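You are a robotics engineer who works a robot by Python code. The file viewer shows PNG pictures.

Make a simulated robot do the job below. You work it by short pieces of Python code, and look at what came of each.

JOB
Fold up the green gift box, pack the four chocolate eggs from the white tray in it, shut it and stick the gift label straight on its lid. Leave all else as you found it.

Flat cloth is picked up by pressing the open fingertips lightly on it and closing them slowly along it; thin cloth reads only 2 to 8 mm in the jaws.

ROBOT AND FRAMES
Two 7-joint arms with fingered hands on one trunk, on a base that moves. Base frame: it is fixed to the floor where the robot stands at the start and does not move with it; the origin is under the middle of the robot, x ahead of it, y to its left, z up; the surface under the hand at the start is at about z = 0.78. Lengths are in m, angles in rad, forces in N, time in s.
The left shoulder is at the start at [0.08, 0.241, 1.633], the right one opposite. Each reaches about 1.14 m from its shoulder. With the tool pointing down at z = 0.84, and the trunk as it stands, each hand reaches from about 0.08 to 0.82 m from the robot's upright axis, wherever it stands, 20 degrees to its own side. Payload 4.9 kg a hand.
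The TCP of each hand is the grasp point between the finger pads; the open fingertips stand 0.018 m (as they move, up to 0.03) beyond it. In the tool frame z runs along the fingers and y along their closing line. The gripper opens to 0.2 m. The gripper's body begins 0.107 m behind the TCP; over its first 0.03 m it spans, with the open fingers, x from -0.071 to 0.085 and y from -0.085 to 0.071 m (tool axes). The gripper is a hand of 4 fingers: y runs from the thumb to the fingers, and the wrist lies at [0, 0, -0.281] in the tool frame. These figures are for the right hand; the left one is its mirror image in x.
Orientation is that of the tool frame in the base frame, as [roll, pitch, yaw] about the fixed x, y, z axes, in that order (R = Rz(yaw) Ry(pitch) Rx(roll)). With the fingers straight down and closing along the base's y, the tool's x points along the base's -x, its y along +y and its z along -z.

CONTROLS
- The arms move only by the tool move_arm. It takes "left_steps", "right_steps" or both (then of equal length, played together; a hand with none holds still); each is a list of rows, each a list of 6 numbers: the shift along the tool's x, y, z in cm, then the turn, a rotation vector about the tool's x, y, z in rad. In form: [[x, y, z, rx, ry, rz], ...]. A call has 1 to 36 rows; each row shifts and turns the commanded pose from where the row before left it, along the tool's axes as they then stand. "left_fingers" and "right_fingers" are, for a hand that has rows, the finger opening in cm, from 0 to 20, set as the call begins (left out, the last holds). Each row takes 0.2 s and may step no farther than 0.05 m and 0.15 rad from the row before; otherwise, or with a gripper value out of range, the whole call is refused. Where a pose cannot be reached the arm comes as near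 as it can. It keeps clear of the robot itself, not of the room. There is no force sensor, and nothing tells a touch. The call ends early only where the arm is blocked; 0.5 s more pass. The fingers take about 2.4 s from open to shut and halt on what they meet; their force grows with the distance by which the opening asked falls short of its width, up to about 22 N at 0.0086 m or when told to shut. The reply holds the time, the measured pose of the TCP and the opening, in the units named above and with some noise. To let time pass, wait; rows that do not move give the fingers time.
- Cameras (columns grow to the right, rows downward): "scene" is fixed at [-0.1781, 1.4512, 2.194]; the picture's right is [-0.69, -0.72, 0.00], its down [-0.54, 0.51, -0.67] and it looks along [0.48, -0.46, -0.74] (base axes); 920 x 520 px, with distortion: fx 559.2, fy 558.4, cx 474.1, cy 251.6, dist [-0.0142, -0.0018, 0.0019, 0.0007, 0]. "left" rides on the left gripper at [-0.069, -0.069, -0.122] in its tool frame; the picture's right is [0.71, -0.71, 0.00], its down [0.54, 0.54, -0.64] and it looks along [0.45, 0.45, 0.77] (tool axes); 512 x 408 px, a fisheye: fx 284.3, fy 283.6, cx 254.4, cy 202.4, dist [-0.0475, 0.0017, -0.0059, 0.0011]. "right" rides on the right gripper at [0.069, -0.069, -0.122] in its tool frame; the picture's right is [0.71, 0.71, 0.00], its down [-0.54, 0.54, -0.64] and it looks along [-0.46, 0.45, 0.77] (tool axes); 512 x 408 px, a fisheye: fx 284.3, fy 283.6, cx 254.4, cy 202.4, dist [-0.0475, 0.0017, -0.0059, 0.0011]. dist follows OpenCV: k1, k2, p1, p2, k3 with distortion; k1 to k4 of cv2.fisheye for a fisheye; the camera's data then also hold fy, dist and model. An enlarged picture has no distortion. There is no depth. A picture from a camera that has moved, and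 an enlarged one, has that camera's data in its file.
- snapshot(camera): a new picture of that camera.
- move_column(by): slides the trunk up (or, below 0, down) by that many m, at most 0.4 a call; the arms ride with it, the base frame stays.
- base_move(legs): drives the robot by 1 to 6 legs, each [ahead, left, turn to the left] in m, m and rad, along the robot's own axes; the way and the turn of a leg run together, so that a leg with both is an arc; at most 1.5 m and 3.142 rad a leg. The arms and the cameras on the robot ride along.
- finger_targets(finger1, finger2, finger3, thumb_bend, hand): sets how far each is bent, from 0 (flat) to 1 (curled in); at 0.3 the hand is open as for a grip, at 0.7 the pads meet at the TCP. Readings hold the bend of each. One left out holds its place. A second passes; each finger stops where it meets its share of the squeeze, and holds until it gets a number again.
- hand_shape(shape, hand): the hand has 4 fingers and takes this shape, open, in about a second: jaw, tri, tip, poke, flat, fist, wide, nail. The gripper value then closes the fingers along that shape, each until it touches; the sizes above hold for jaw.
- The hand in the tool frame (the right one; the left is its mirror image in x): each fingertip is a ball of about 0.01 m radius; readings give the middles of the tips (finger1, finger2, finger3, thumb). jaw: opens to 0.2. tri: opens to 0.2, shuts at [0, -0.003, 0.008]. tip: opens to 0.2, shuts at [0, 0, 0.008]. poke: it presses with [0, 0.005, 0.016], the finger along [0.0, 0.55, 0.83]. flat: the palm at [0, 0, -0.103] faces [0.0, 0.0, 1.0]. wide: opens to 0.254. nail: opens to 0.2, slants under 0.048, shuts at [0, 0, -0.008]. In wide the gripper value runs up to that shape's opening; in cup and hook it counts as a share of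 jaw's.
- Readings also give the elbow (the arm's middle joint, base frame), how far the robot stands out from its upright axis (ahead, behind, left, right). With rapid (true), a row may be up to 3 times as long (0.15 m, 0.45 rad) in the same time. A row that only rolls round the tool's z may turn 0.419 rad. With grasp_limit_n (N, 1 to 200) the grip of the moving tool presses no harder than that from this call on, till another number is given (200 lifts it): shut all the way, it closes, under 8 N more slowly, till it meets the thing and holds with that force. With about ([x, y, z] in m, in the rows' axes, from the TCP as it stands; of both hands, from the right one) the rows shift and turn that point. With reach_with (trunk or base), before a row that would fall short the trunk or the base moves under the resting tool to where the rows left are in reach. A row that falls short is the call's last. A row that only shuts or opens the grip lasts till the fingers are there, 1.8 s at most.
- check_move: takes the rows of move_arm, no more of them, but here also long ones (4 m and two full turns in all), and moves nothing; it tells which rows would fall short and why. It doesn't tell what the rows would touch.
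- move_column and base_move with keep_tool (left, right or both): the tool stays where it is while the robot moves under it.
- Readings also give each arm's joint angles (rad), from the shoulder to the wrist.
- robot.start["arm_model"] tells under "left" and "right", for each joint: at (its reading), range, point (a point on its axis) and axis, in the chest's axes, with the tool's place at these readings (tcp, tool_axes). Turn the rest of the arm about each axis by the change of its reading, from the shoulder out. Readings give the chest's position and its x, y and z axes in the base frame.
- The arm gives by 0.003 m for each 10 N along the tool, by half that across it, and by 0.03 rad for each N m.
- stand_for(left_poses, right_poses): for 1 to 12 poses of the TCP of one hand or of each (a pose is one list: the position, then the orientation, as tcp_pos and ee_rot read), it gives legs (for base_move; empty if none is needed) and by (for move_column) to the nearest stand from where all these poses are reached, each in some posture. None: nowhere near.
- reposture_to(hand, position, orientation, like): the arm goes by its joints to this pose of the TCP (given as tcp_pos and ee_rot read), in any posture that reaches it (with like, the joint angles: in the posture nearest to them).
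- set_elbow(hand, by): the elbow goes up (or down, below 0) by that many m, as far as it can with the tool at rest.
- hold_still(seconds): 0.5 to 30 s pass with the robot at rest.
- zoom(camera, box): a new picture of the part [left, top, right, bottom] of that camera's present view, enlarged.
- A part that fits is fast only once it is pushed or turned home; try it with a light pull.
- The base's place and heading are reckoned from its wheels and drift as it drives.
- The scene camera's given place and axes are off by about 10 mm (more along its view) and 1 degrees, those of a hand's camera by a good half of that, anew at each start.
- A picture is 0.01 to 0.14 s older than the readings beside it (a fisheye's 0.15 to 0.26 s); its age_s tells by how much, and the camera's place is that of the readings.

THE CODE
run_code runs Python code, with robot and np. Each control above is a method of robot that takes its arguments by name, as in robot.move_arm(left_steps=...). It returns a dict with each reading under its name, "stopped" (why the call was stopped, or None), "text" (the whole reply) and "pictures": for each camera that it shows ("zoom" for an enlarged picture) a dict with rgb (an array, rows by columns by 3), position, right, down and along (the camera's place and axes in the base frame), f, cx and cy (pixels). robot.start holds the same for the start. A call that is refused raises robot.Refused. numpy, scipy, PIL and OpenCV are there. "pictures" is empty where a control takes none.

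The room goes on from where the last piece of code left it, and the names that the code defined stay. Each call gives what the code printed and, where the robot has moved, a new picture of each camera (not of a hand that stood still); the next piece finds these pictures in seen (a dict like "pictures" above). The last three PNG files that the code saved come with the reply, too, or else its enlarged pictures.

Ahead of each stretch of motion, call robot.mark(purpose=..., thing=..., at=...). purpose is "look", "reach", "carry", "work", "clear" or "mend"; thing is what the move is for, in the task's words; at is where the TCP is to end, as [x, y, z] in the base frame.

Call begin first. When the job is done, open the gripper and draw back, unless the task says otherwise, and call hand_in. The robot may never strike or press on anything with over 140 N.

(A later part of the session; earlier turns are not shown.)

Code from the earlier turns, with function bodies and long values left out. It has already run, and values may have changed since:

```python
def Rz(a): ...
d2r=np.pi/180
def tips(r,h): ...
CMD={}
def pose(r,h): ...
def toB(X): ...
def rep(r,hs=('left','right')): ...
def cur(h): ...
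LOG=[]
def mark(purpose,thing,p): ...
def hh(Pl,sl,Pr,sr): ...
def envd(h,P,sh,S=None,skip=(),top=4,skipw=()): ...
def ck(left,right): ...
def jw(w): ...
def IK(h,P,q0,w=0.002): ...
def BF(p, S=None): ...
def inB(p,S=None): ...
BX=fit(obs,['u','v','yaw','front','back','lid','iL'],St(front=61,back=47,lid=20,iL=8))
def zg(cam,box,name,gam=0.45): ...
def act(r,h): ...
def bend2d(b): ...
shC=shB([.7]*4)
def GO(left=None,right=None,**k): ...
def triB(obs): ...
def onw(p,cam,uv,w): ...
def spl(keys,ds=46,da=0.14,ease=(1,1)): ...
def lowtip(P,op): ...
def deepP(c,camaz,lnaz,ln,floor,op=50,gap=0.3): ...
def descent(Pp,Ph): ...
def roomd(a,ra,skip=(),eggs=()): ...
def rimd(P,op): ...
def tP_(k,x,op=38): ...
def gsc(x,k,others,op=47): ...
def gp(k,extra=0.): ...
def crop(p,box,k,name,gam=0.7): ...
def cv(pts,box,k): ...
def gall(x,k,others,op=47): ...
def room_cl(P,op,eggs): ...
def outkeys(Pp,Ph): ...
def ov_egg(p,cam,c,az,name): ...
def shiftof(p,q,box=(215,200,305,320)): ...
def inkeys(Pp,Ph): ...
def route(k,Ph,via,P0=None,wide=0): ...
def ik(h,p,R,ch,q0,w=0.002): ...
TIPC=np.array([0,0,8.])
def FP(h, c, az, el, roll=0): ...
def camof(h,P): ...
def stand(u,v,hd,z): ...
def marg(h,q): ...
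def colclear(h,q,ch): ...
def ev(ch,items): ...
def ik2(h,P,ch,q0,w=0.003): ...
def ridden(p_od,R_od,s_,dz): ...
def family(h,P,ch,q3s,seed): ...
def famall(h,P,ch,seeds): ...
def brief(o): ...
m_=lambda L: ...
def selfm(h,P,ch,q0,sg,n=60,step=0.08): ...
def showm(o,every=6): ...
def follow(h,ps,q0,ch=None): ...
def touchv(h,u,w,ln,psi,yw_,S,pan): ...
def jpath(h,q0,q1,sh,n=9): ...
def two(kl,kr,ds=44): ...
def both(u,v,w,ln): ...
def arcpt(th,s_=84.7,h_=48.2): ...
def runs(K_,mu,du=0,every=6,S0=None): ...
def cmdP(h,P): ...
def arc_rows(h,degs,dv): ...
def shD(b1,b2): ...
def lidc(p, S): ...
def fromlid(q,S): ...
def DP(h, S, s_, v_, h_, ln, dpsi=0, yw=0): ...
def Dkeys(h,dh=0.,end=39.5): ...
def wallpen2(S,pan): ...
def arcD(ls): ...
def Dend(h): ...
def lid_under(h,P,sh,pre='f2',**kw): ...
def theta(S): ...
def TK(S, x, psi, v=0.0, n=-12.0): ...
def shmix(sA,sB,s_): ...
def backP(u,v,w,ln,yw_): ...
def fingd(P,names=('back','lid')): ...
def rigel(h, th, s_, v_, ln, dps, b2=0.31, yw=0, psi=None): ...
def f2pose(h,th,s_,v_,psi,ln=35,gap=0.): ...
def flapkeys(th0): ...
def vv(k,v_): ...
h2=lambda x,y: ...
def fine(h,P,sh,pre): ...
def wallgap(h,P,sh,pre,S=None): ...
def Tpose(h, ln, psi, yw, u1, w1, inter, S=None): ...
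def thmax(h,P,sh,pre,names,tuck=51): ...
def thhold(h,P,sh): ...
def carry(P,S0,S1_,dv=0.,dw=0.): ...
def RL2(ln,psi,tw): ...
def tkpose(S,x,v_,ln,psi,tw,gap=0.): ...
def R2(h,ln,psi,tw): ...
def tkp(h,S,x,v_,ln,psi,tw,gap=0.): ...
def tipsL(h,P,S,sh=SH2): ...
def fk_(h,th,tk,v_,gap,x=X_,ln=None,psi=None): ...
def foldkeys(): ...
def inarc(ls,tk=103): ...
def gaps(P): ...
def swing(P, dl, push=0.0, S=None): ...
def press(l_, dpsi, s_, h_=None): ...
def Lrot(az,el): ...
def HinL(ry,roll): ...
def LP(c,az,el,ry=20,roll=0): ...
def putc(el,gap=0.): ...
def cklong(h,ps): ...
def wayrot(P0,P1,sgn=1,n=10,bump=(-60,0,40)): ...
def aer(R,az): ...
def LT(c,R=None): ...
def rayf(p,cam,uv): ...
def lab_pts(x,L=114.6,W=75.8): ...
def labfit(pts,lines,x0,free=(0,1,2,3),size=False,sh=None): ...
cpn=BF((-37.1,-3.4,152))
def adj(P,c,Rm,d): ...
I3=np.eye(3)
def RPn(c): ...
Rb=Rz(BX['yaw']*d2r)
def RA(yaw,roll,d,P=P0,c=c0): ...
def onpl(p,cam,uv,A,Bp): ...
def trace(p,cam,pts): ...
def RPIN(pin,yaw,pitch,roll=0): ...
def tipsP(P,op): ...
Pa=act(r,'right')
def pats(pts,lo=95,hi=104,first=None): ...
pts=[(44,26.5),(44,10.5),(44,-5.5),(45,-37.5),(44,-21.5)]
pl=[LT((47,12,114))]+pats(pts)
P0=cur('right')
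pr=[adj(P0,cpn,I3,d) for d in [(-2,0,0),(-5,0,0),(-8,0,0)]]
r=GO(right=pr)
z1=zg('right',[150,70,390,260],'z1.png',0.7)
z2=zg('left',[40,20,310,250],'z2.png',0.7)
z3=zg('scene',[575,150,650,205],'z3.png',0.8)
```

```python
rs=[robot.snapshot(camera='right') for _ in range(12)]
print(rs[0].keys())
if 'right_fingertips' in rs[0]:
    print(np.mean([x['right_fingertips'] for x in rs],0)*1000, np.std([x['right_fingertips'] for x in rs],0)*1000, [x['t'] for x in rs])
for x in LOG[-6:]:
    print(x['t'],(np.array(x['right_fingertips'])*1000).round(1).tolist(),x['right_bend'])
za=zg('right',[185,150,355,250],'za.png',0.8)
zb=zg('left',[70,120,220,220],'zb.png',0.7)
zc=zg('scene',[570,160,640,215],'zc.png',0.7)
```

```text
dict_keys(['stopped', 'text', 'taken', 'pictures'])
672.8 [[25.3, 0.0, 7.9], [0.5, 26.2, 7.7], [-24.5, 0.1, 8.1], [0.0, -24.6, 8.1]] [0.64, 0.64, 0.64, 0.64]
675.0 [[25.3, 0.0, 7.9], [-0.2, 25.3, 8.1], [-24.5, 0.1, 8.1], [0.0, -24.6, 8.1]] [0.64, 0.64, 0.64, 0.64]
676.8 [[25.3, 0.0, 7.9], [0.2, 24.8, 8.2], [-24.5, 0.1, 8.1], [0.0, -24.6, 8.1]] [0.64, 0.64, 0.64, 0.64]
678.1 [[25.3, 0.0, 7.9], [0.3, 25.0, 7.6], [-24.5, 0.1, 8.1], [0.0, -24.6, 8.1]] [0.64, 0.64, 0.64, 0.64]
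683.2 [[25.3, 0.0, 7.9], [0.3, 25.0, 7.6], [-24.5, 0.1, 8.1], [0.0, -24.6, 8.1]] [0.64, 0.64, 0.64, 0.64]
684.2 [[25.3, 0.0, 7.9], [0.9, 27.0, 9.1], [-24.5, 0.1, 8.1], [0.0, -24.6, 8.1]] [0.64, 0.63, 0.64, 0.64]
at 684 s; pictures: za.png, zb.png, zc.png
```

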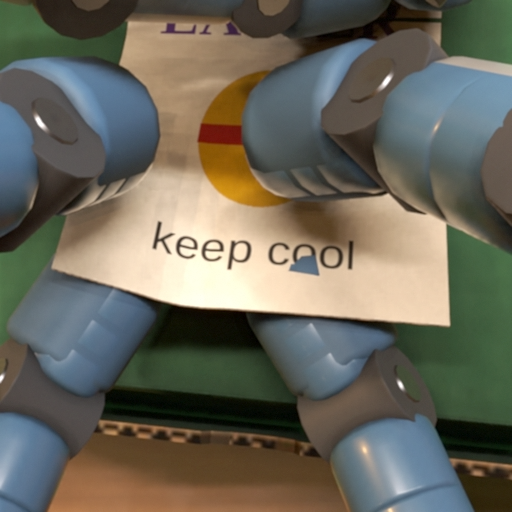

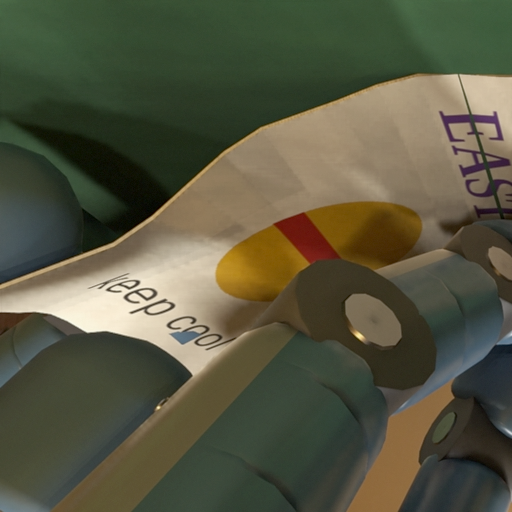

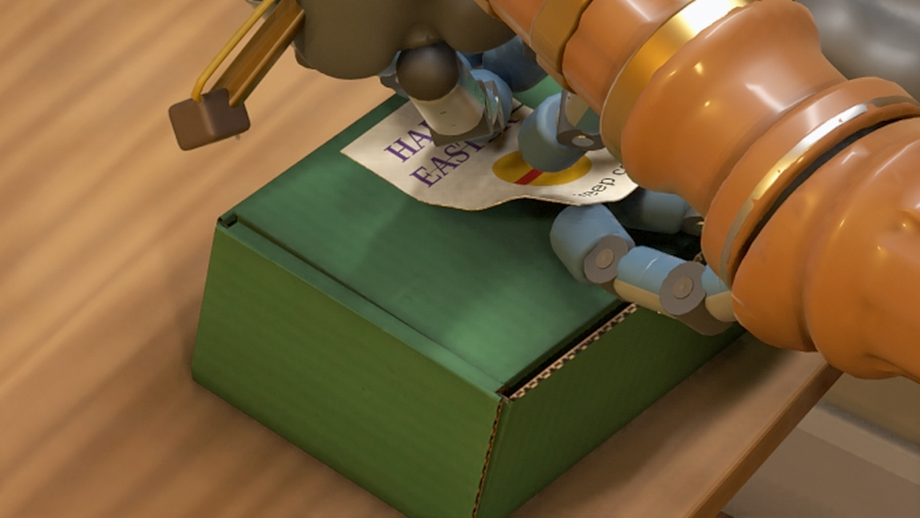

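```python
CMD['right']=(CMD['right'][0],pose(r,'right')[1])
# box pose now
for nm,p,cam,uv in [('lid fl',z3,'scene',(162,308)),('lid nl',z3,'scene',(428,484)),('fl',z3,'scene',(269,244)),('fl',z2,'left',(459,278)),('lid far',z2,'left',(470,348)),('lid far',z2,'left',(511,135)),('lidfar',z1,'right',(110,99)),('lidfar',z1,'right',(511,102)),('fl',z1,'right',(177,114))]:
    print(nm,cam,inB(onw(p,cam,uv,82)).round(1))
P0=cur('right'); print(np.round(Rb.T@P0[1],2))
def opened(op,d=(0,0,0),P=P0): return adj((P[0]-P[1][:,1]*(op-31)/2,P[1]),cpn,I3,d)
for op in (50,70,90,110):
    P=opened(op,(4,0,0)); print(op,envd('right',P,jw(op),top=2),[ (c,hh(LT(c),shC,P,jw(op))[0]) for c in [(52,50,95),(55,65,95),(55,80,95),(60,-15,95),(62,0,95),(55,-62,95)]],IK('right',P,r['right_joint angles'])[0])
for c in [(52,50,95),(55,65,95),(55,80,95)]: print(c,envd('left',LT(c),shC,top=2,skipw=('lid','dL','dR','back','tuck')),ck([LT(c)],None))
```

```text
lid fl scene [ 61.3 100.5  82. ]
lid nl scene [-70.7 103.9  82. ]
fl scene [58.  40.5 82. ]
fl left [57.5 40.3 82. ]
lid far left [66.8 -9.8 82. ]
lid far left [65.  84.9 82. ]
lidfar right [66.4 70.8 82. ]
lidfar right [ 68.5 -88.2  82. ]
fl right [60.1 40.5 82. ]
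[[ 0.52 -0.37  0.77]
 [-0.72 -0.67  0.17]
 [ 0.46 -0.64 -0.62]]
50 [(5.9, 'f2d', 'lid'), (7.6, 'f2d', 'tuck')] [((52, 50, 95), 13.1), ((55, 65, 95), 21.3), ((55, 80, 95), 30.0), ((60, -15, 95), 15.9), ((62, 0, 95), 20.8), ((55, -62, 95), 9.5)] [ 0.07 -0.36 -0.54  1.85 -0.45 -0.66  2.87]
70 [(6.4, 'f2d', 'lid'), (8.6, 'f2d', 'tuck')] [((52, 50, 95), 2.7), ((55, 65, 95), 8.4), ((55, 80, 95), 16.3), ((60, -15, 95), 4.8), ((62, 0, 95), 9.6), ((55, -62, 95), 4.5)] [ 0.07 -0.35 -0.56  1.85 -0.46 -0.68  2.88]
90 [(6.9, 'f2d', 'lid'), (9.6, 'f2d', 'tuck')] [((52, 50, 95), -4.0), ((55, 65, 95), -1.9), ((55, 80, 95), 4.0), ((60, -15, 95), -5.2), ((62, 0, 95), -2.2), ((55, -62, 95), 3.2)] [ 0.08 -0.33 -0.59  1.86 -0.47 -0.7   2.9 ]
110 [(7.2, 'f2dT', 'lid'), (10.8, 'f2d', 'tuck')] [((52, 50, 95), -5.7), ((55, 65, 95), -10.6), ((55, 80, 95), -7.0), ((60, -15, 95), -14.1), ((62, 0, 95), -11.8), ((55, -62, 95), -5.6)] [ 0.08 -0.32 -0.61  1.86 -0.48 -0.73  2.91]
(52, 50, 95) [(16.2, 'f1m', 'iL'), (16.3, 'f1m', 'sL')] every row is in reach
(55, 65, 95) [(7.5, 'f1m', 'sL'), (8.5, 'f1m', 'iL')] every row is in reach
(55, 80, 95) [(2.7, 'f1d', 'sL'), (3.4, 'f1d', 'iL')] every row is in reach
at 684 s; pictures: scene
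```

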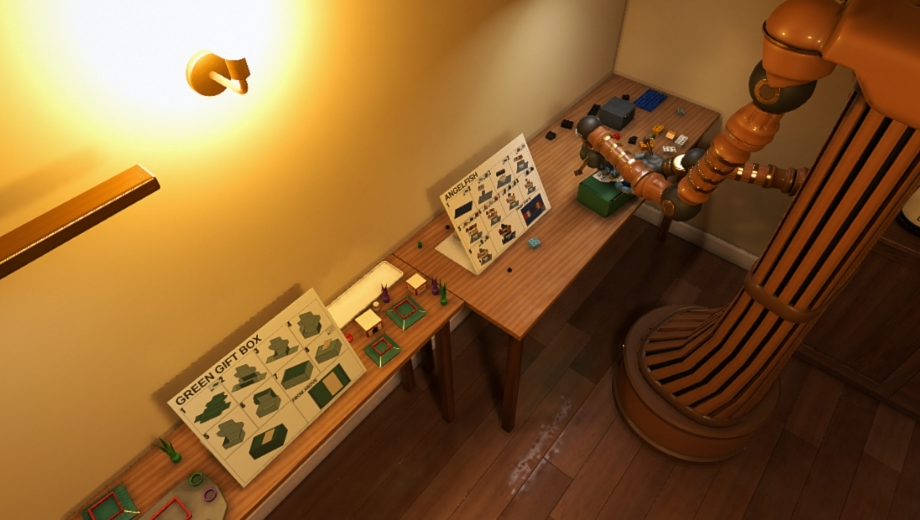

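```python
BX['u']+=-3.2*np.cos(BX['yaw']*d2r); BX['v']+=-3.2*np.sin(BX['yaw']*d2r)
Pa=act(r,'right'); Pl=act(r,'left')
def shf(b): return [bend2d(x) for x in b]
print([bend2d(x)[-1].round(1) for x in (0.64,0.6,0.56,0.5,0.4)])
for b in [(0.64,0.63,0.64,0.64),(0.64,0.63,0.57,0.64),(0.56,0.63,0.57,0.64),(0.5,0.63,0.57,0.64),(0.4,0.63,0.57,0.64),(0.56,0.63,0.57,0.58),(0.56,0.63,0.55,0.52)]:
    print(b,hh(Pl,shC,Pa,shf(b)),envd('right',Pa,shf(b),top=1),envd('right',Pa,shf(b),top=1,skip=('f2m','f2d','f2dT','f2p')),hh(LT((60,-15,95)),shC,Pa,shf(b)))
```

```text
[array([25.,  8.]), array([35.,  8.]), array([45.,  8.]), array([60.,  8.]), array([85.,  8.])]
(0.64, 0.63, 0.64, 0.64) (15.8, 'f1p', 'thdT') [(3.0, 'f2d', 'lid')] [(10.7, 'f3d', 'lid')] (27.7, 'f2p', 'f1d')
(0.64, 0.63, 0.57, 0.64) (15.8, 'f1p', 'thdT') [(3.0, 'f2d', 'lid')] [(3.2, 'f3dT', 'lid')] (27.7, 'f2p', 'f1d')
(0.56, 0.63, 0.57, 0.64) (8.4, 'f2m', 'f1d') [(3.0, 'f2d', 'lid')] [(3.2, 'f3dT', 'lid')] (19.2, 'f2m', 'f1dT')
(0.5, 0.63, 0.57, 0.64) (1.8, 'f2m', 'f1dT') [(3.0, 'f2d', 'lid')] [(3.2, 'f3dT', 'lid')] (14.1, 'f2m', 'f1dT')
(0.4, 0.63, 0.57, 0.64) (8.7, 'f2m', 'f1dT') [(3.0, 'f2d', 'lid')] [(3.2, 'f3dT', 'lid')] (17.8, 'f2m', 'f1dT')
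(0.56, 0.63, 0.57, 0.58) (8.4, 'f2m', 'f1d') [(3.0, 'f2d', 'lid')] [(3.2, 'f3dT', 'lid')] (19.2, 'f2m', 'f1dT')
(0.56, 0.63, 0.55, 0.52) (2.1, 'f1p', 'thdT') [(0.9, 'f3dT', 'lid')] [(0.9, 'f3dT', 'lid')] (15.4, 'f1p', 'thdT')
at 684 s; pictures: none, as the robot has not moved
```

```python
mark('mend','gift label',cur('right')[0])
r=robot.finger_targets(finger1=0.55,finger3=0.565,thumb_bend=0.55,hand='right'); LOG.append(r)
rep(r)
print(r['right_fingertips'])
z1=zg('right',[150,70,390,260],'z1.png',0.7)
z2=zg('left',[40,20,310,250],'z2.png',0.7)
z3=zg('scene',[575,150,650,205],'z3.png',0.8)
```

```text
t 685.5 stopped None base [0.0841, 0.0052, -0.029] chest z 1.5619
  left tcpB [ -5.6  -5.6 105.7] err [1.5 1.6 3.9] [-2. -3.  2.] w 0.0004 fingers [0.68, 0.67, 0.68, 0.7]
    tipsB [[-15.5, -3.5, 94.3], [-19.0, -17.4, 103.3], [-2.7, -20.4, 100.6], [0.0, -7.0, 95.5]] q [-0.012, 0.183, -0.182, 1.473, 0.574, -1.518, -2.119]
  right tcpB [-86.1  35.7 121.4] err [-0.9 -1.1  1.5] [-0.  3. -2.] w 0.0502 fingers [0.56, 0.64, 0.56, 0.55]
    tipsB [[-64.5, -1.5, 136.9], [-92.5, 21.7, 100.6], [-93.9, 71.6, 96.3], [-55.4, 62.3, 145.9]] q [0.063, -0.389, -0.527, 1.857, -0.456, -0.634, 2.859]
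[[0.045, 0.0002, 0.0079], [-0.0002, 0.0246, 0.008], [-0.0436, -0.0004, 0.0089], [-0.0001, -0.0466, 0.0087]]
at 685 s; pictures: scene, right, z1.png, z2.png, z3.png
```

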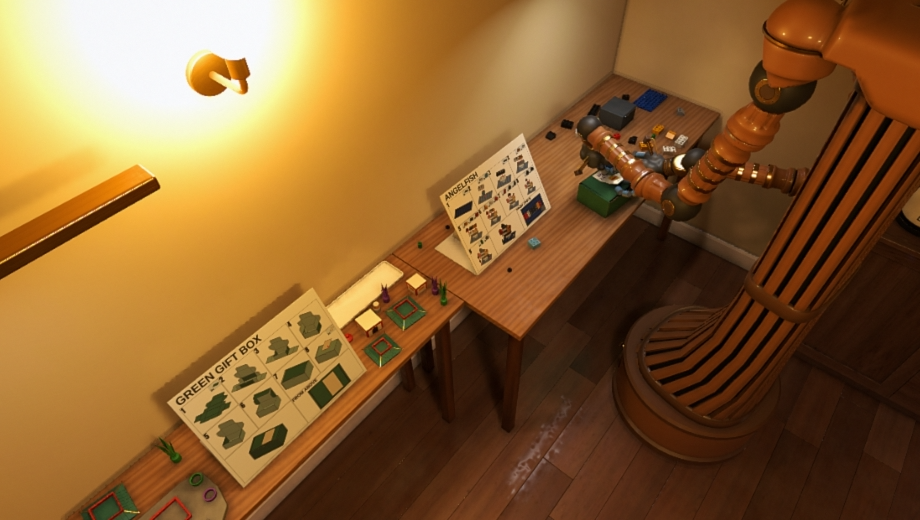

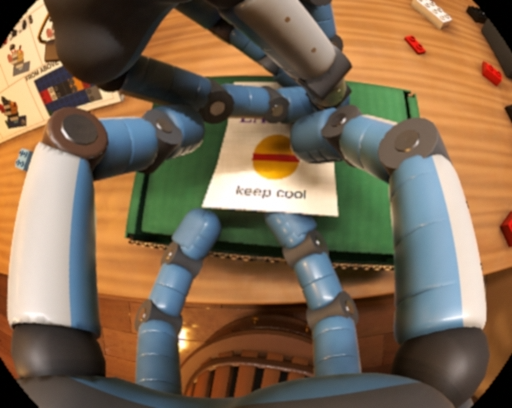

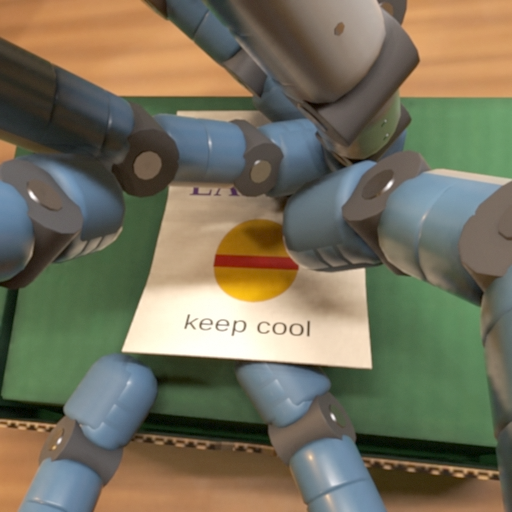

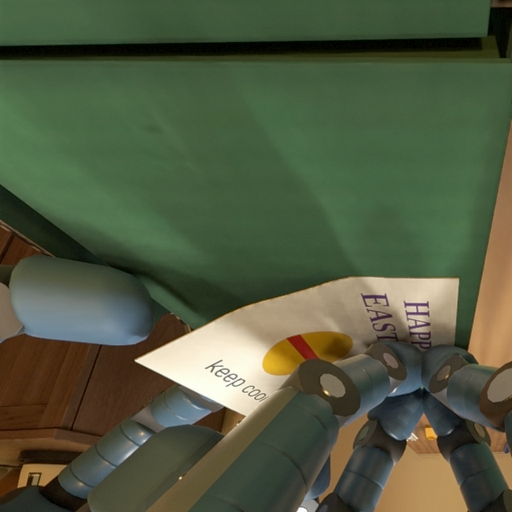

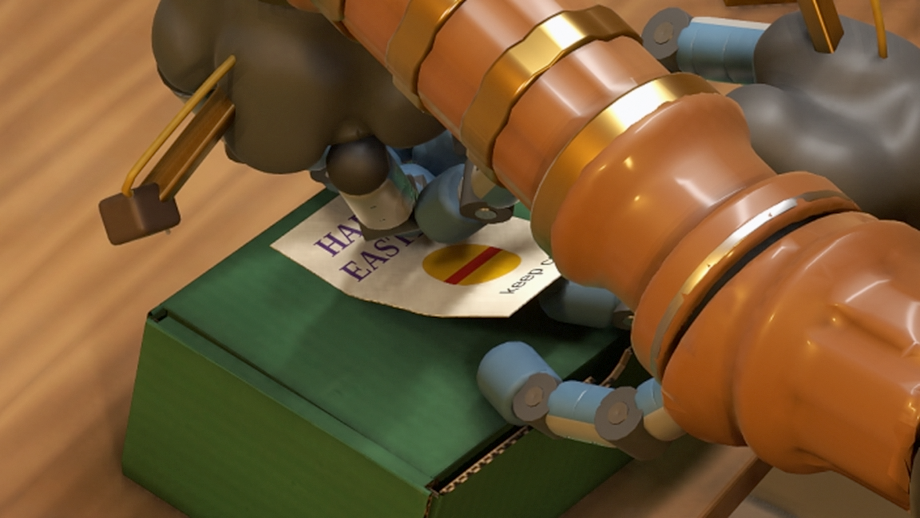

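```python
P0=cur('right')
pr=[adj(P0,cpn,I3,d) for d in [(-4,0,0.5),(-12,0,1),(-22,0,1),(-27,0,1)]]
mark('clear','gift label',pr[-1][0])
r=GO(right=pr)
print(r['right_fingertips'])
z1=zg('right',[150,50,390,240],'z1.png',0.7)
z2=zg('left',[40,20,310,250],'z2.png',0.7)
z3=zg('scene',[575,150,650,205],'z3.png',0.8)
```

```text
t 686.6 stopped None base [0.0842, 0.0052, -0.029] chest z 1.5614
  right tcpB [-111.8   42.8  120.9] err [-0.3 -0.2  0. ] [ 1.  2. -3.] w 0.0518 fingers [0.55, 0.64, 0.56, 0.55]
    tipsB [[-89.5, 3.6, 137.6], [-118.1, 28.8, 100.1], [-119.8, 80.1, 94.8], [-81.0, 69.3, 145.4]] q [0.033, -0.443, -0.511, 1.892, -0.49, -0.62, 2.88]
[[0.0474, 0.0002, 0.0077], [-0.0002, 0.0246, 0.008], [-0.0453, -0.0003, 0.0093], [-0.0001, -0.0466, 0.0087]]
at 687 s; pictures: scene, right, z1.png, z2.png, z3.png
```

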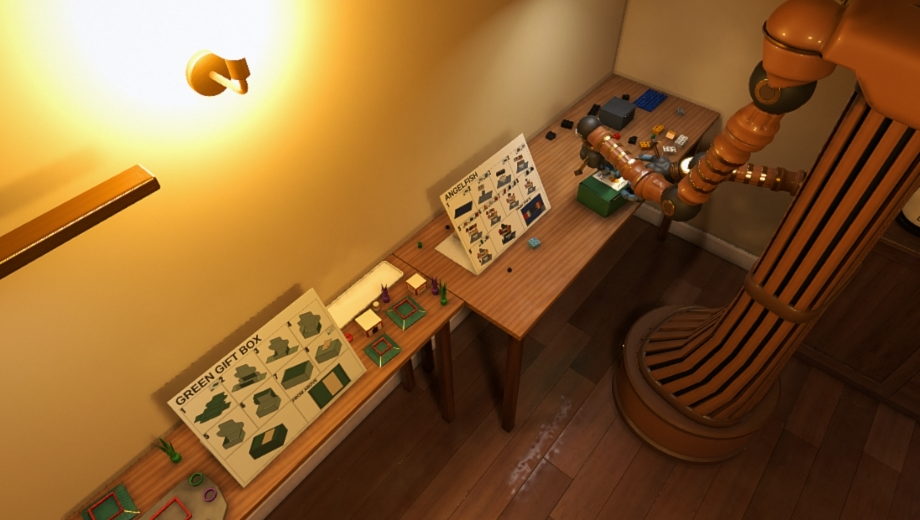

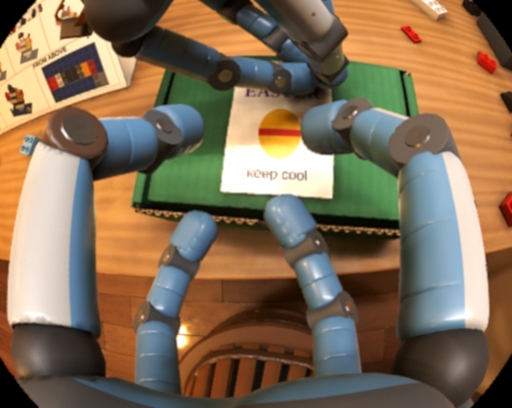

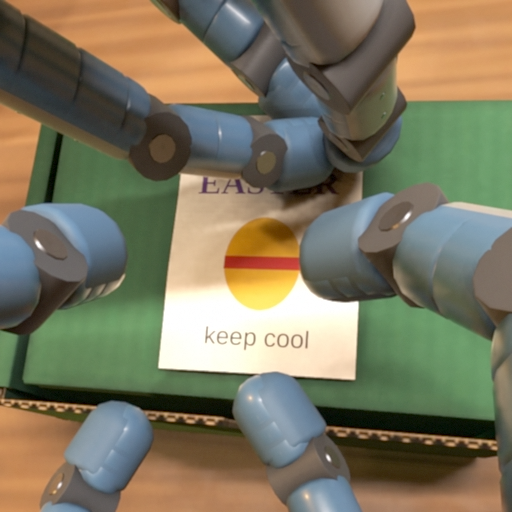

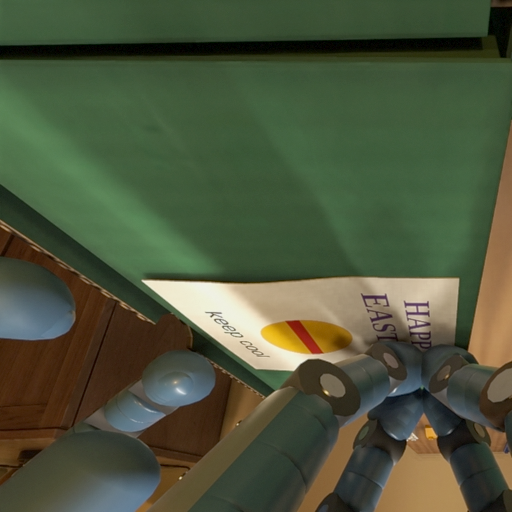

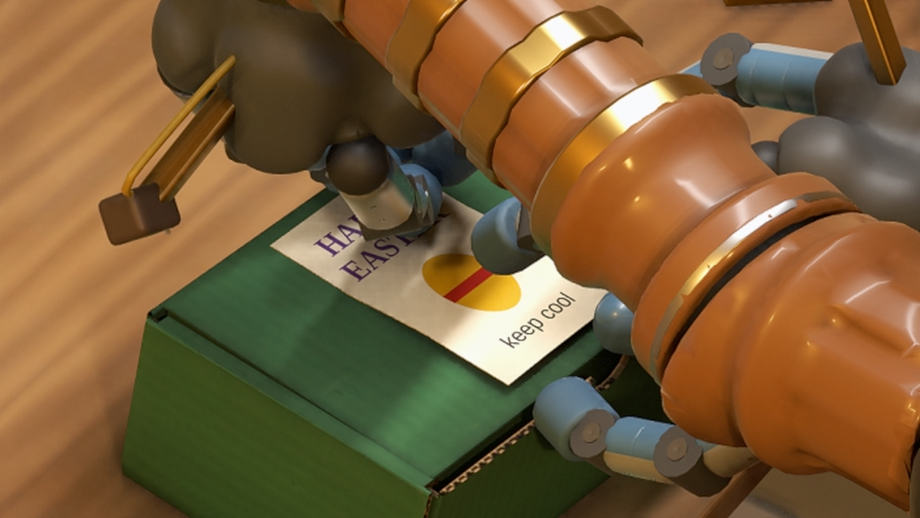

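```python
pl=[LT((48,-20,96.5)),LT((50,-14,97)),LT((51,-6,97)),LT((51,0,97))]
mark('work','gift label',pl[-1][0])
r=GO(left=pl)
print(inB(toB(tips(r,'left'))*1000).round(1))
z1=zg('right',[150,50,390,240],'z1.png',0.7)
z3=zg('scene',[575,150,650,205],'z3.png',0.8)
```

```text
t 687.7 stopped None base [0.0842, 0.0052, -0.029] chest z 1.5614
  left tcpB [  2.1  13.4 105.7] err [0.7 0.6 1.9] [-3. -1.  4.] w 0.0004 fingers [0.68, 0.67, 0.68, 0.7]
    tipsB [[-7.7, 15.5, 94.4], [-11.2, 1.6, 103.3], [5.1, -1.4, 100.6], [7.8, 12.0, 95.5]] q [0.016, 0.182, -0.166, 1.475, 0.581, -1.541, -2.157]
[[ 41.4   4.7  94.4]
 [ 41.3  -9.6 103.3]
 [ 57.8  -8.7 100.6]
 [ 57.3   4.9  95.5]]
at 688 s; pictures: scene, left, z1.png, z3.png
```

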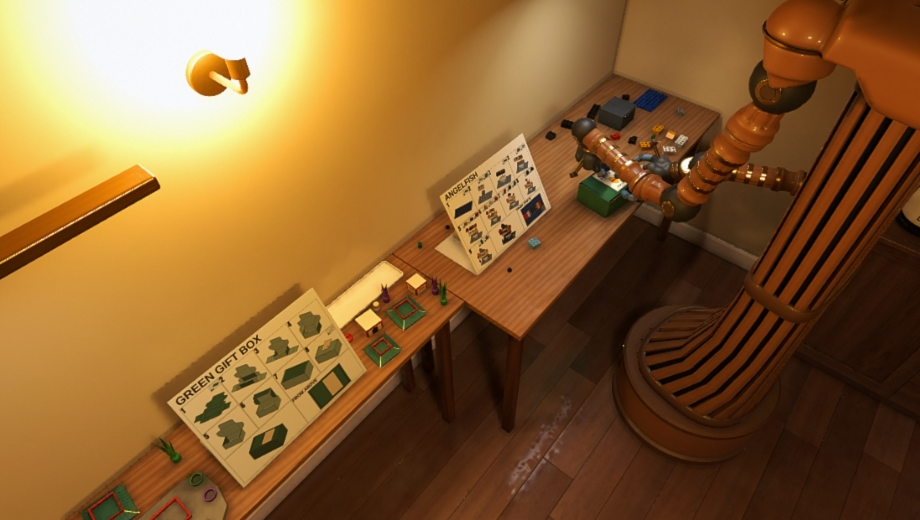

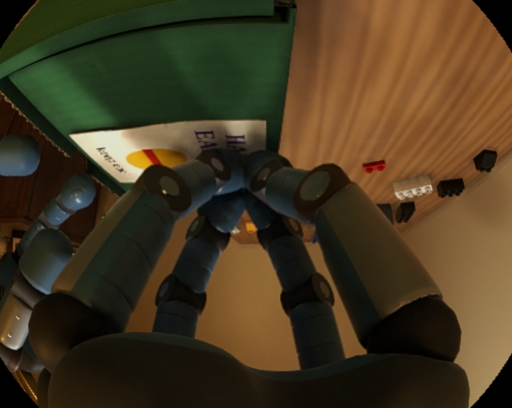

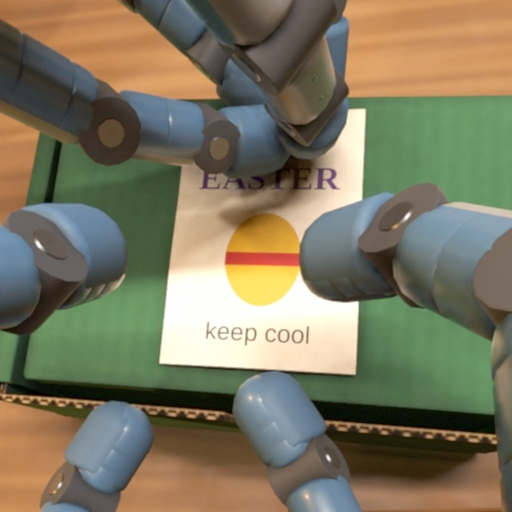

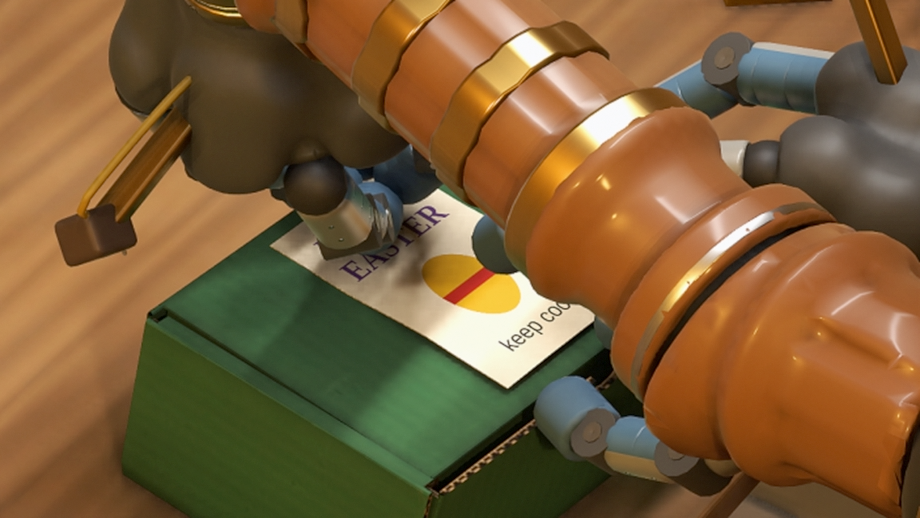

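```python
def rub(pts,step=11.):
    out=[]
    for a_,b_ in zip(pts[:-1],pts[1:]):
        a_=np.array(a_,float); b_=np.array(b_,float); n=max(1,int(np.ceil(np.linalg.norm(b_-a_)/step)))
        out+=[LT(a_+(b_-a_)*(i+1)/n) for i in range(n)]
    return out
pl=rub([(51,0,97),(51,28,97),(20,28,97),(20,-35,97),(-11,-35,96.5)])
P0=cur('right'); shR=shf((0.55,0.64,0.56,0.55))
pr=spl([P0]+[adj(P0,cpn,I3,d) for d in [(-14,-2,8),(-36,-25,35),(-50,-70,70)]],ds=22)
n=len(pl); prr=pr+[pr[-1]]*(n-len(pr))
print(len(pl),len(pr),min(hh(a_,shC,b_,shR) for a_,b_ in zip(pl,prr)),[envd('right',p,shR,top=1)[0][0] for p in pr])
print([hh(LT((-40,v,95)),shC,pr[-1],shR) for v in (-35,0,28)])
mark('work','gift label',pl[-1][0])
r=GO(left=pl,right=pr)
print(inB(toB(tips(r,'left'))*1000).round(1))
z2=zg('left',[40,20,400,250],'z2.png',0.7)
z3=zg('scene',[575,150,650,205],'z3.png',0.8)
```

```text
15 8 (22.2, 'f2p', 'thdT') [15.1, 25.6, 41.4, 56.0, 69.6, 81.7, 89.2, 93.1]
[(-0.1, 'f2p', 'thdT'), (29.5, 'f2p', 'thdT'), (54.0, 'f2p', 'thdT')]
t 691.1 stopped None base [0.0842, 0.0052, -0.029] chest z 1.5625
  left tcpB [-65.   -7.2 105.6] err [ 1.9 -0.1  2.3] [-1. -5.  4.] w 0.0005 fingers [0.68, 0.67, 0.68, 0.7]
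    tipsB [[-73.4, -5.2, 92.3], [-78.3, -19.0, 103.2], [-62.0, -21.9, 100.5], [-58.5, -8.9, 94.0]] q [-0.023, 0.059, -0.204, 1.623, 0.548, -1.52, -2.077]
  right tcpB [-175.9  -14.9  192.5] err [ 0.2 -1.2  1.6] [ 1.  2. -5.] w 0.0518 fingers [0.55, 0.64, 0.56, 0.55]
    tipsB [[-153.8, -54.2, 209.2], [-182.3, -28.9, 171.7], [-183.9, 22.4, 166.4], [-145.1, 11.5, 217.0]] q [-0.063, -0.627, -0.328, 2.19, -0.293, -0.686, 2.655]
[[-17.7 -30.4  92.3]
 [-19.4 -44.9 103.2]
 [ -2.8 -44.1 100.5]
 [ -2.5 -30.6  94. ]]
at 692 s; pictures: scene, right, left, z2.png, z3.png
```

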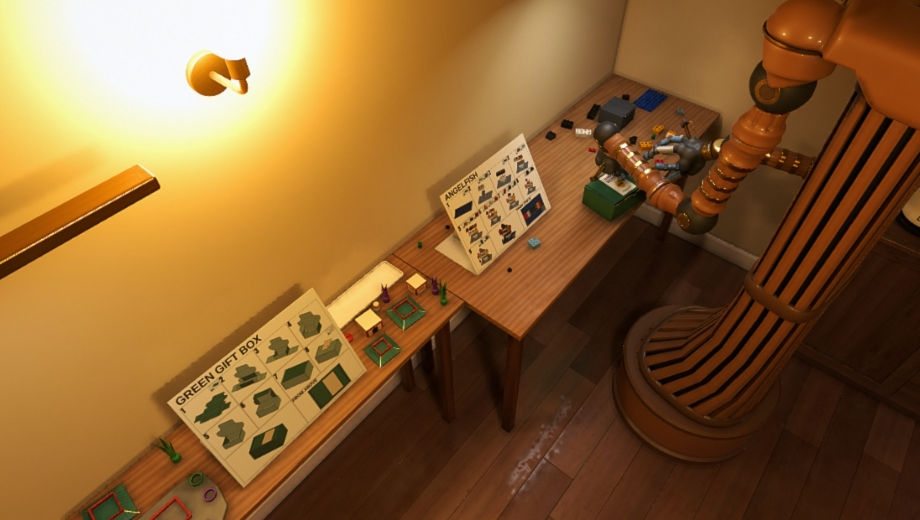

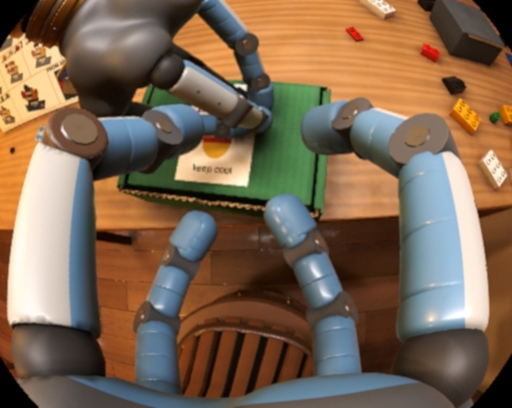

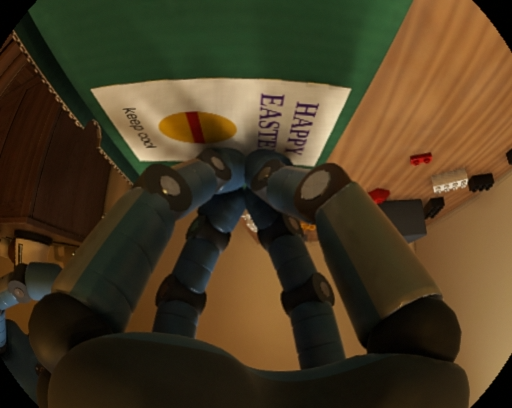

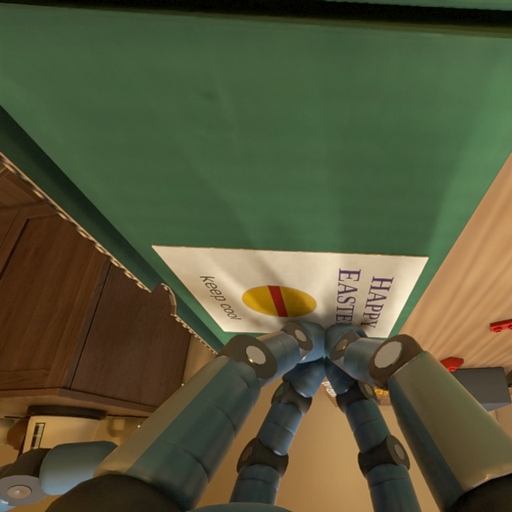

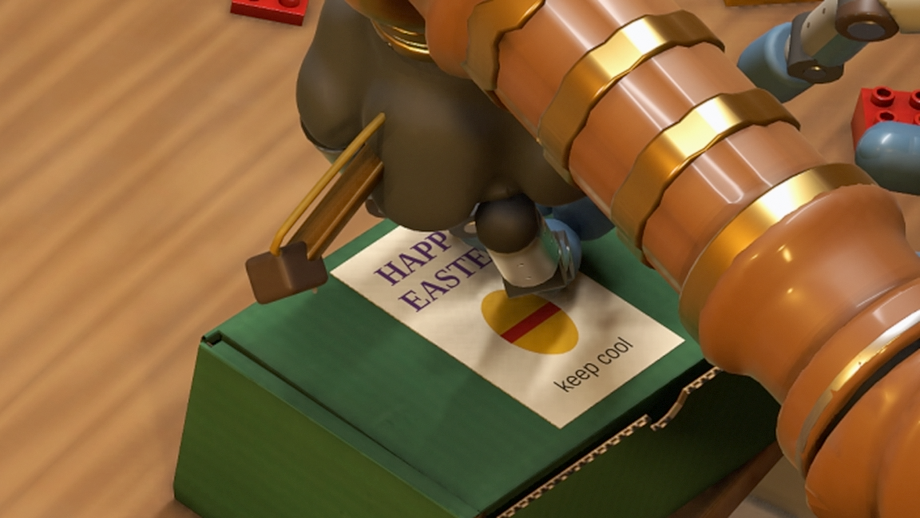

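```python
for nm,p,cam,uv in [('lid fl',z3,'scene',(218,333)),('fl',z3,'scene',(331,272)),('nl',z3,'scene',(560,428)),('nr',z3,'scene',(686,341)),('fl',z2,'left',(429,257)),('nl',z2,'left',(152,245)),('nr',z2,'left',(224,331))]:
    print(nm,cam,inB(onw(p,cam,uv,81.5)).round(1))
za=zg('right',[100,60,350,240],'za.png',0.8)
zb=zg('scene',[570,160,660,235],'zb.png',0.7)
zc=zg('left',[70,60,220,180],'zc.png',0.7)
```

```text
lid fl scene [40.8 95.3 81.5]
fl scene [34.5 35.2 81.5]
nl scene [-81.1  42.1  81.5]
nr scene [-83.  -33.6  81.5]
fl left [33.7 33.2 81.5]
nl left [-77.2  39.7  81.5]
nr left [-78.9 -33.6  81.5]
at 692 s; pictures: za.png, zb.png, zc.png
```

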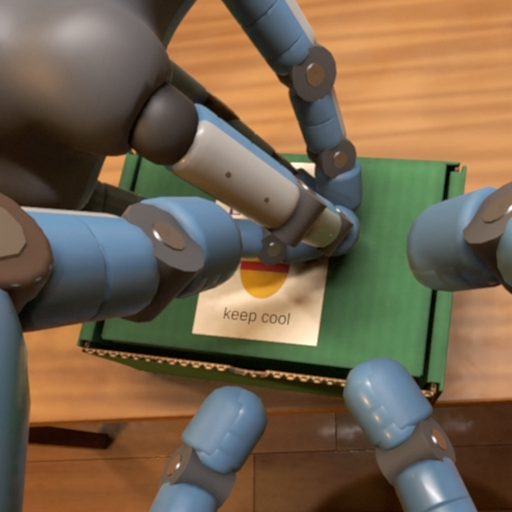

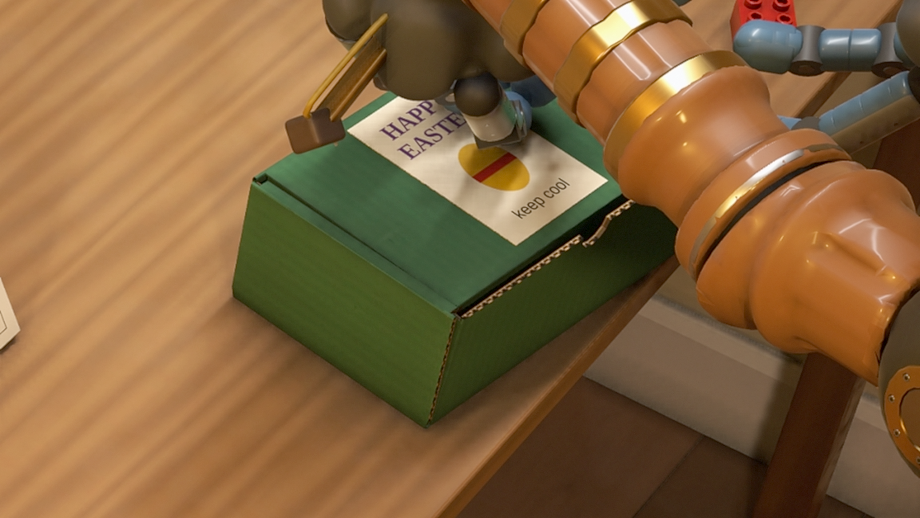

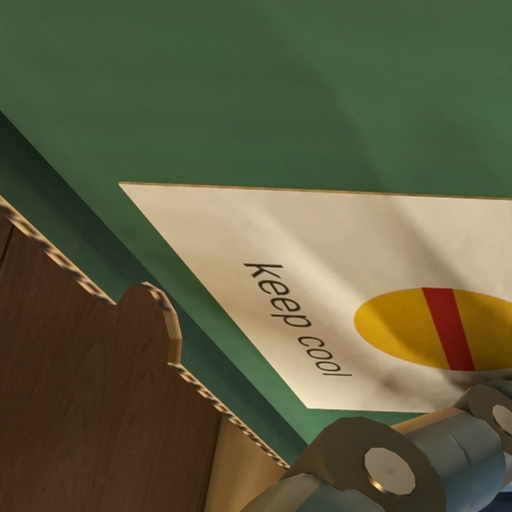

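```python
pl=rub([(-11,-35,96.5),(20,-35,96.5)],step=8)
mark('mend','green gift box',pl[-1][0])
r=GO(left=pl)
print(inB(toB(tips(r,'left'))*1000).round(1))
z1=zg('right',[100,40,350,220],'z1.png',0.8)
z2=zg('left',[40,20,400,250],'z2.png',0.7)
z3=zg('scene',[575,150,650,205],'z3.png',0.8)
```

```text
t 692.8 stopped None base [0.0841, 0.0052, -0.029] chest z 1.5625
  left tcpB [-35.8 -13.3 103. ] err [ 0.9  0.9 -0.3] [-0.  4.  1.] w 0.0005 fingers [0.68, 0.67, 0.68, 0.7]
    tipsB [[-46.1, -12.3, 91.7], [-50.6, -26.2, 100.8], [-33.9, -28.4, 98.3], [-31.1, -15.3, 92.4]] q [-0.021, 0.133, -0.202, 1.534, 0.567, -1.517, -2.087]
[[ 10.4 -31.   91.7]
 [  9.3 -45.6 100.8]
 [ 26.  -43.9  98.3]
 [ 25.8 -30.5  92.4]]
at 693 s; pictures: scene, left, z1.png, z2.png, z3.png
```

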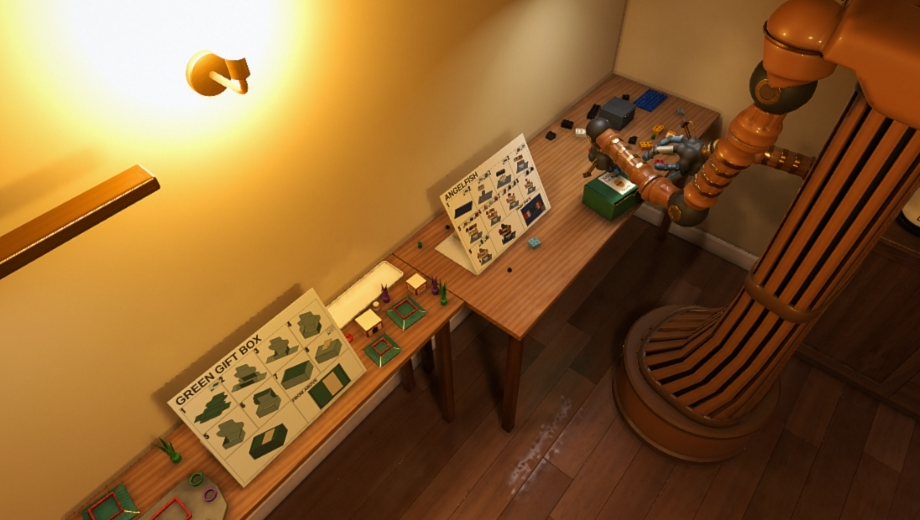

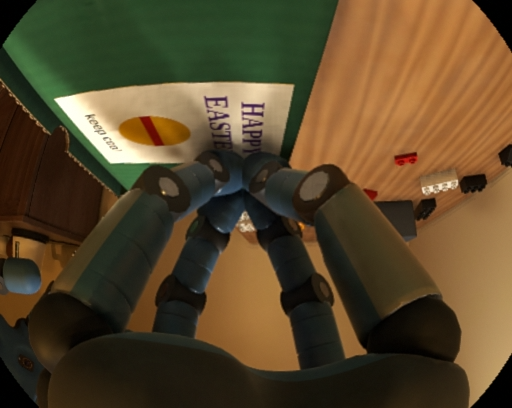

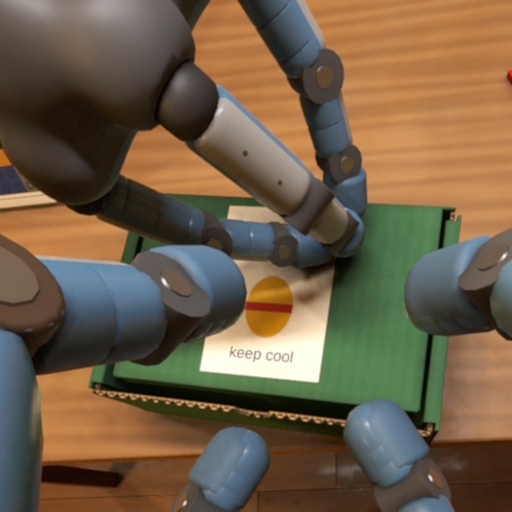

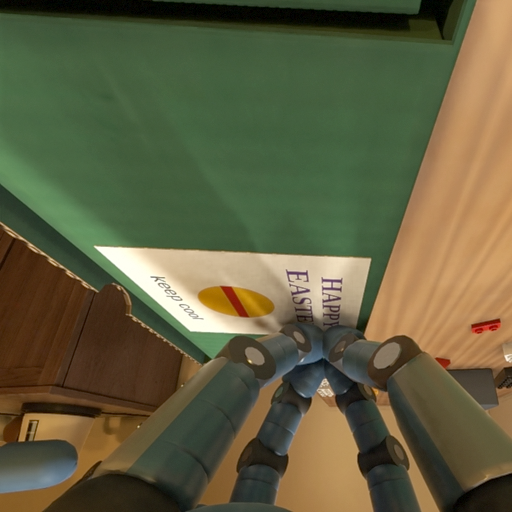

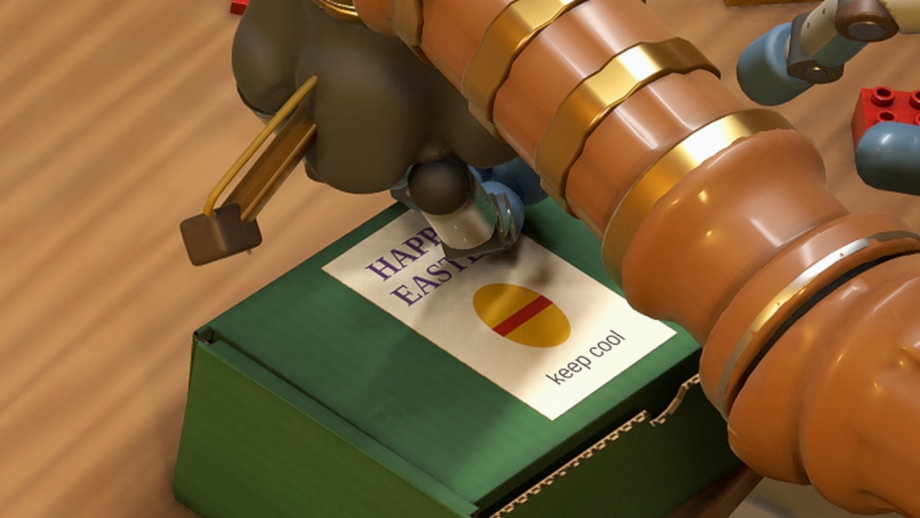

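```python
zb2=zg('scene',[570,160,660,235],'zb2.png',0.7)
for nm,p,cam,uv in [('fl',z3,'scene',(321,267)),('nl',z3,'scene',(552,419)),('nr',z3,'scene',(677,332)),('fl',z2,'left',(371,258)),('nl',z2,'left',(95,246)),('nr',z2,'left',(191,331))]:
    print(nm,cam,inB(onw(p,cam,uv,81.5)).round(1))
for nm,o in [('fl',[(z3,'scene',(321,267)),(z2,'left',(371,258)),(z1,'right',(229,206))]),('nl',[(z3,'scene',(552,419)),(z2,'left',(95,246)),(z1,'right',(200,371))]),('nr',[(z3,'scene',(677,332)),(z2,'left',(191,331)),(z1,'right',(319,382))])]:
    X,e=triB(o); print(nm,inB(X).round(1),e)
```

```text
fl scene [39.  35.8 81.5]
nl scene [-75.9  40.2  81.5]
nr scene [-77.4 -35.2  81.5]
fl left [39.9 34.2 81.5]
nl left [-68.1  40.   81.5]
nr left [-69.4 -32.1  81.5]
fl [39.4 35.8 82.5] [0.9, 0.5, 0.5]
nl [-73.6  36.5  77.8] [0.3, 1.0, 1.0]
nr [-74.8 -39.6  77.5] [0.5, 0.6, 0.5]
at 693 s; pictures: zb2.png
```

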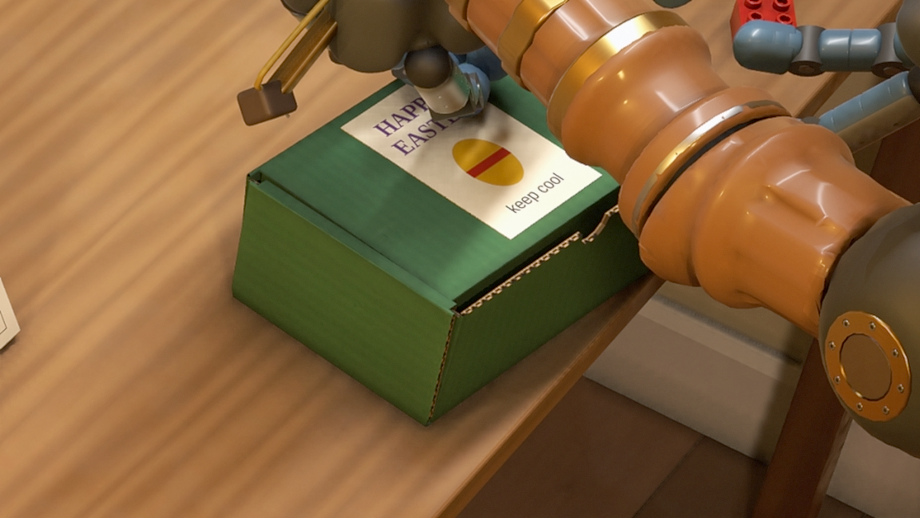

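```python
q_=BF((-20.7,-3.2,0)); BX['u'],BX['v']=q_[0],q_[1]; BX['yaw']-=0.6; Rb=Rz(BX['yaw']*d2r)
Pl=cur('left'); c_=inB(Pl[0]+Pl[1]@TIPC); print(c_.round(1))
pl=[LT((c_[0],c_[1],103)),LT((c_[0]-14,c_[1]-1,106)),LT((0,-34,105))]+pats([(-9,-35)],lo=93,hi=102)
print(min(hh(p,shC,act(r,'right'),shR) for p in pl))
mark('work','gift label',pl[-1][0])
r=GO(left=pl)
print(inB(toB(tips(r,'left'))*1000).round(1))
z1=zg('right',[100,40,350,220],'z1.png',0.8)
z3=zg('scene',[570,160,660,235],'z3.png',0.7)
```

```text
[ 41.  -31.4  96.5]
(2.8, 'f2p', 'thdT')
t 694.4 stopped None base [0.0841, 0.0052, -0.029] chest z 1.5632
  left tcpB [-84.5  -5.6 102.9] err [1.7 0.2 3.1] [-2.  0. -0.] w 0.0004 fingers [0.68, 0.67, 0.68, 0.7]
    tipsB [[-94.3, -4.1, 91.4], [-97.8, -17.7, 100.0], [-81.0, -19.7, 98.4], [-78.9, -7.4, 92.9]] q [-0.026, 0.023, -0.208, 1.658, 0.543, -1.52, -2.073]
[[-17.3 -31.1  91.4]
 [-17.5 -45.1 100. ]
 [ -0.7 -43.1  98.4]
 [ -1.6 -30.6  92.9]]
at 694 s; pictures: scene, left, z1.png, z3.png
```

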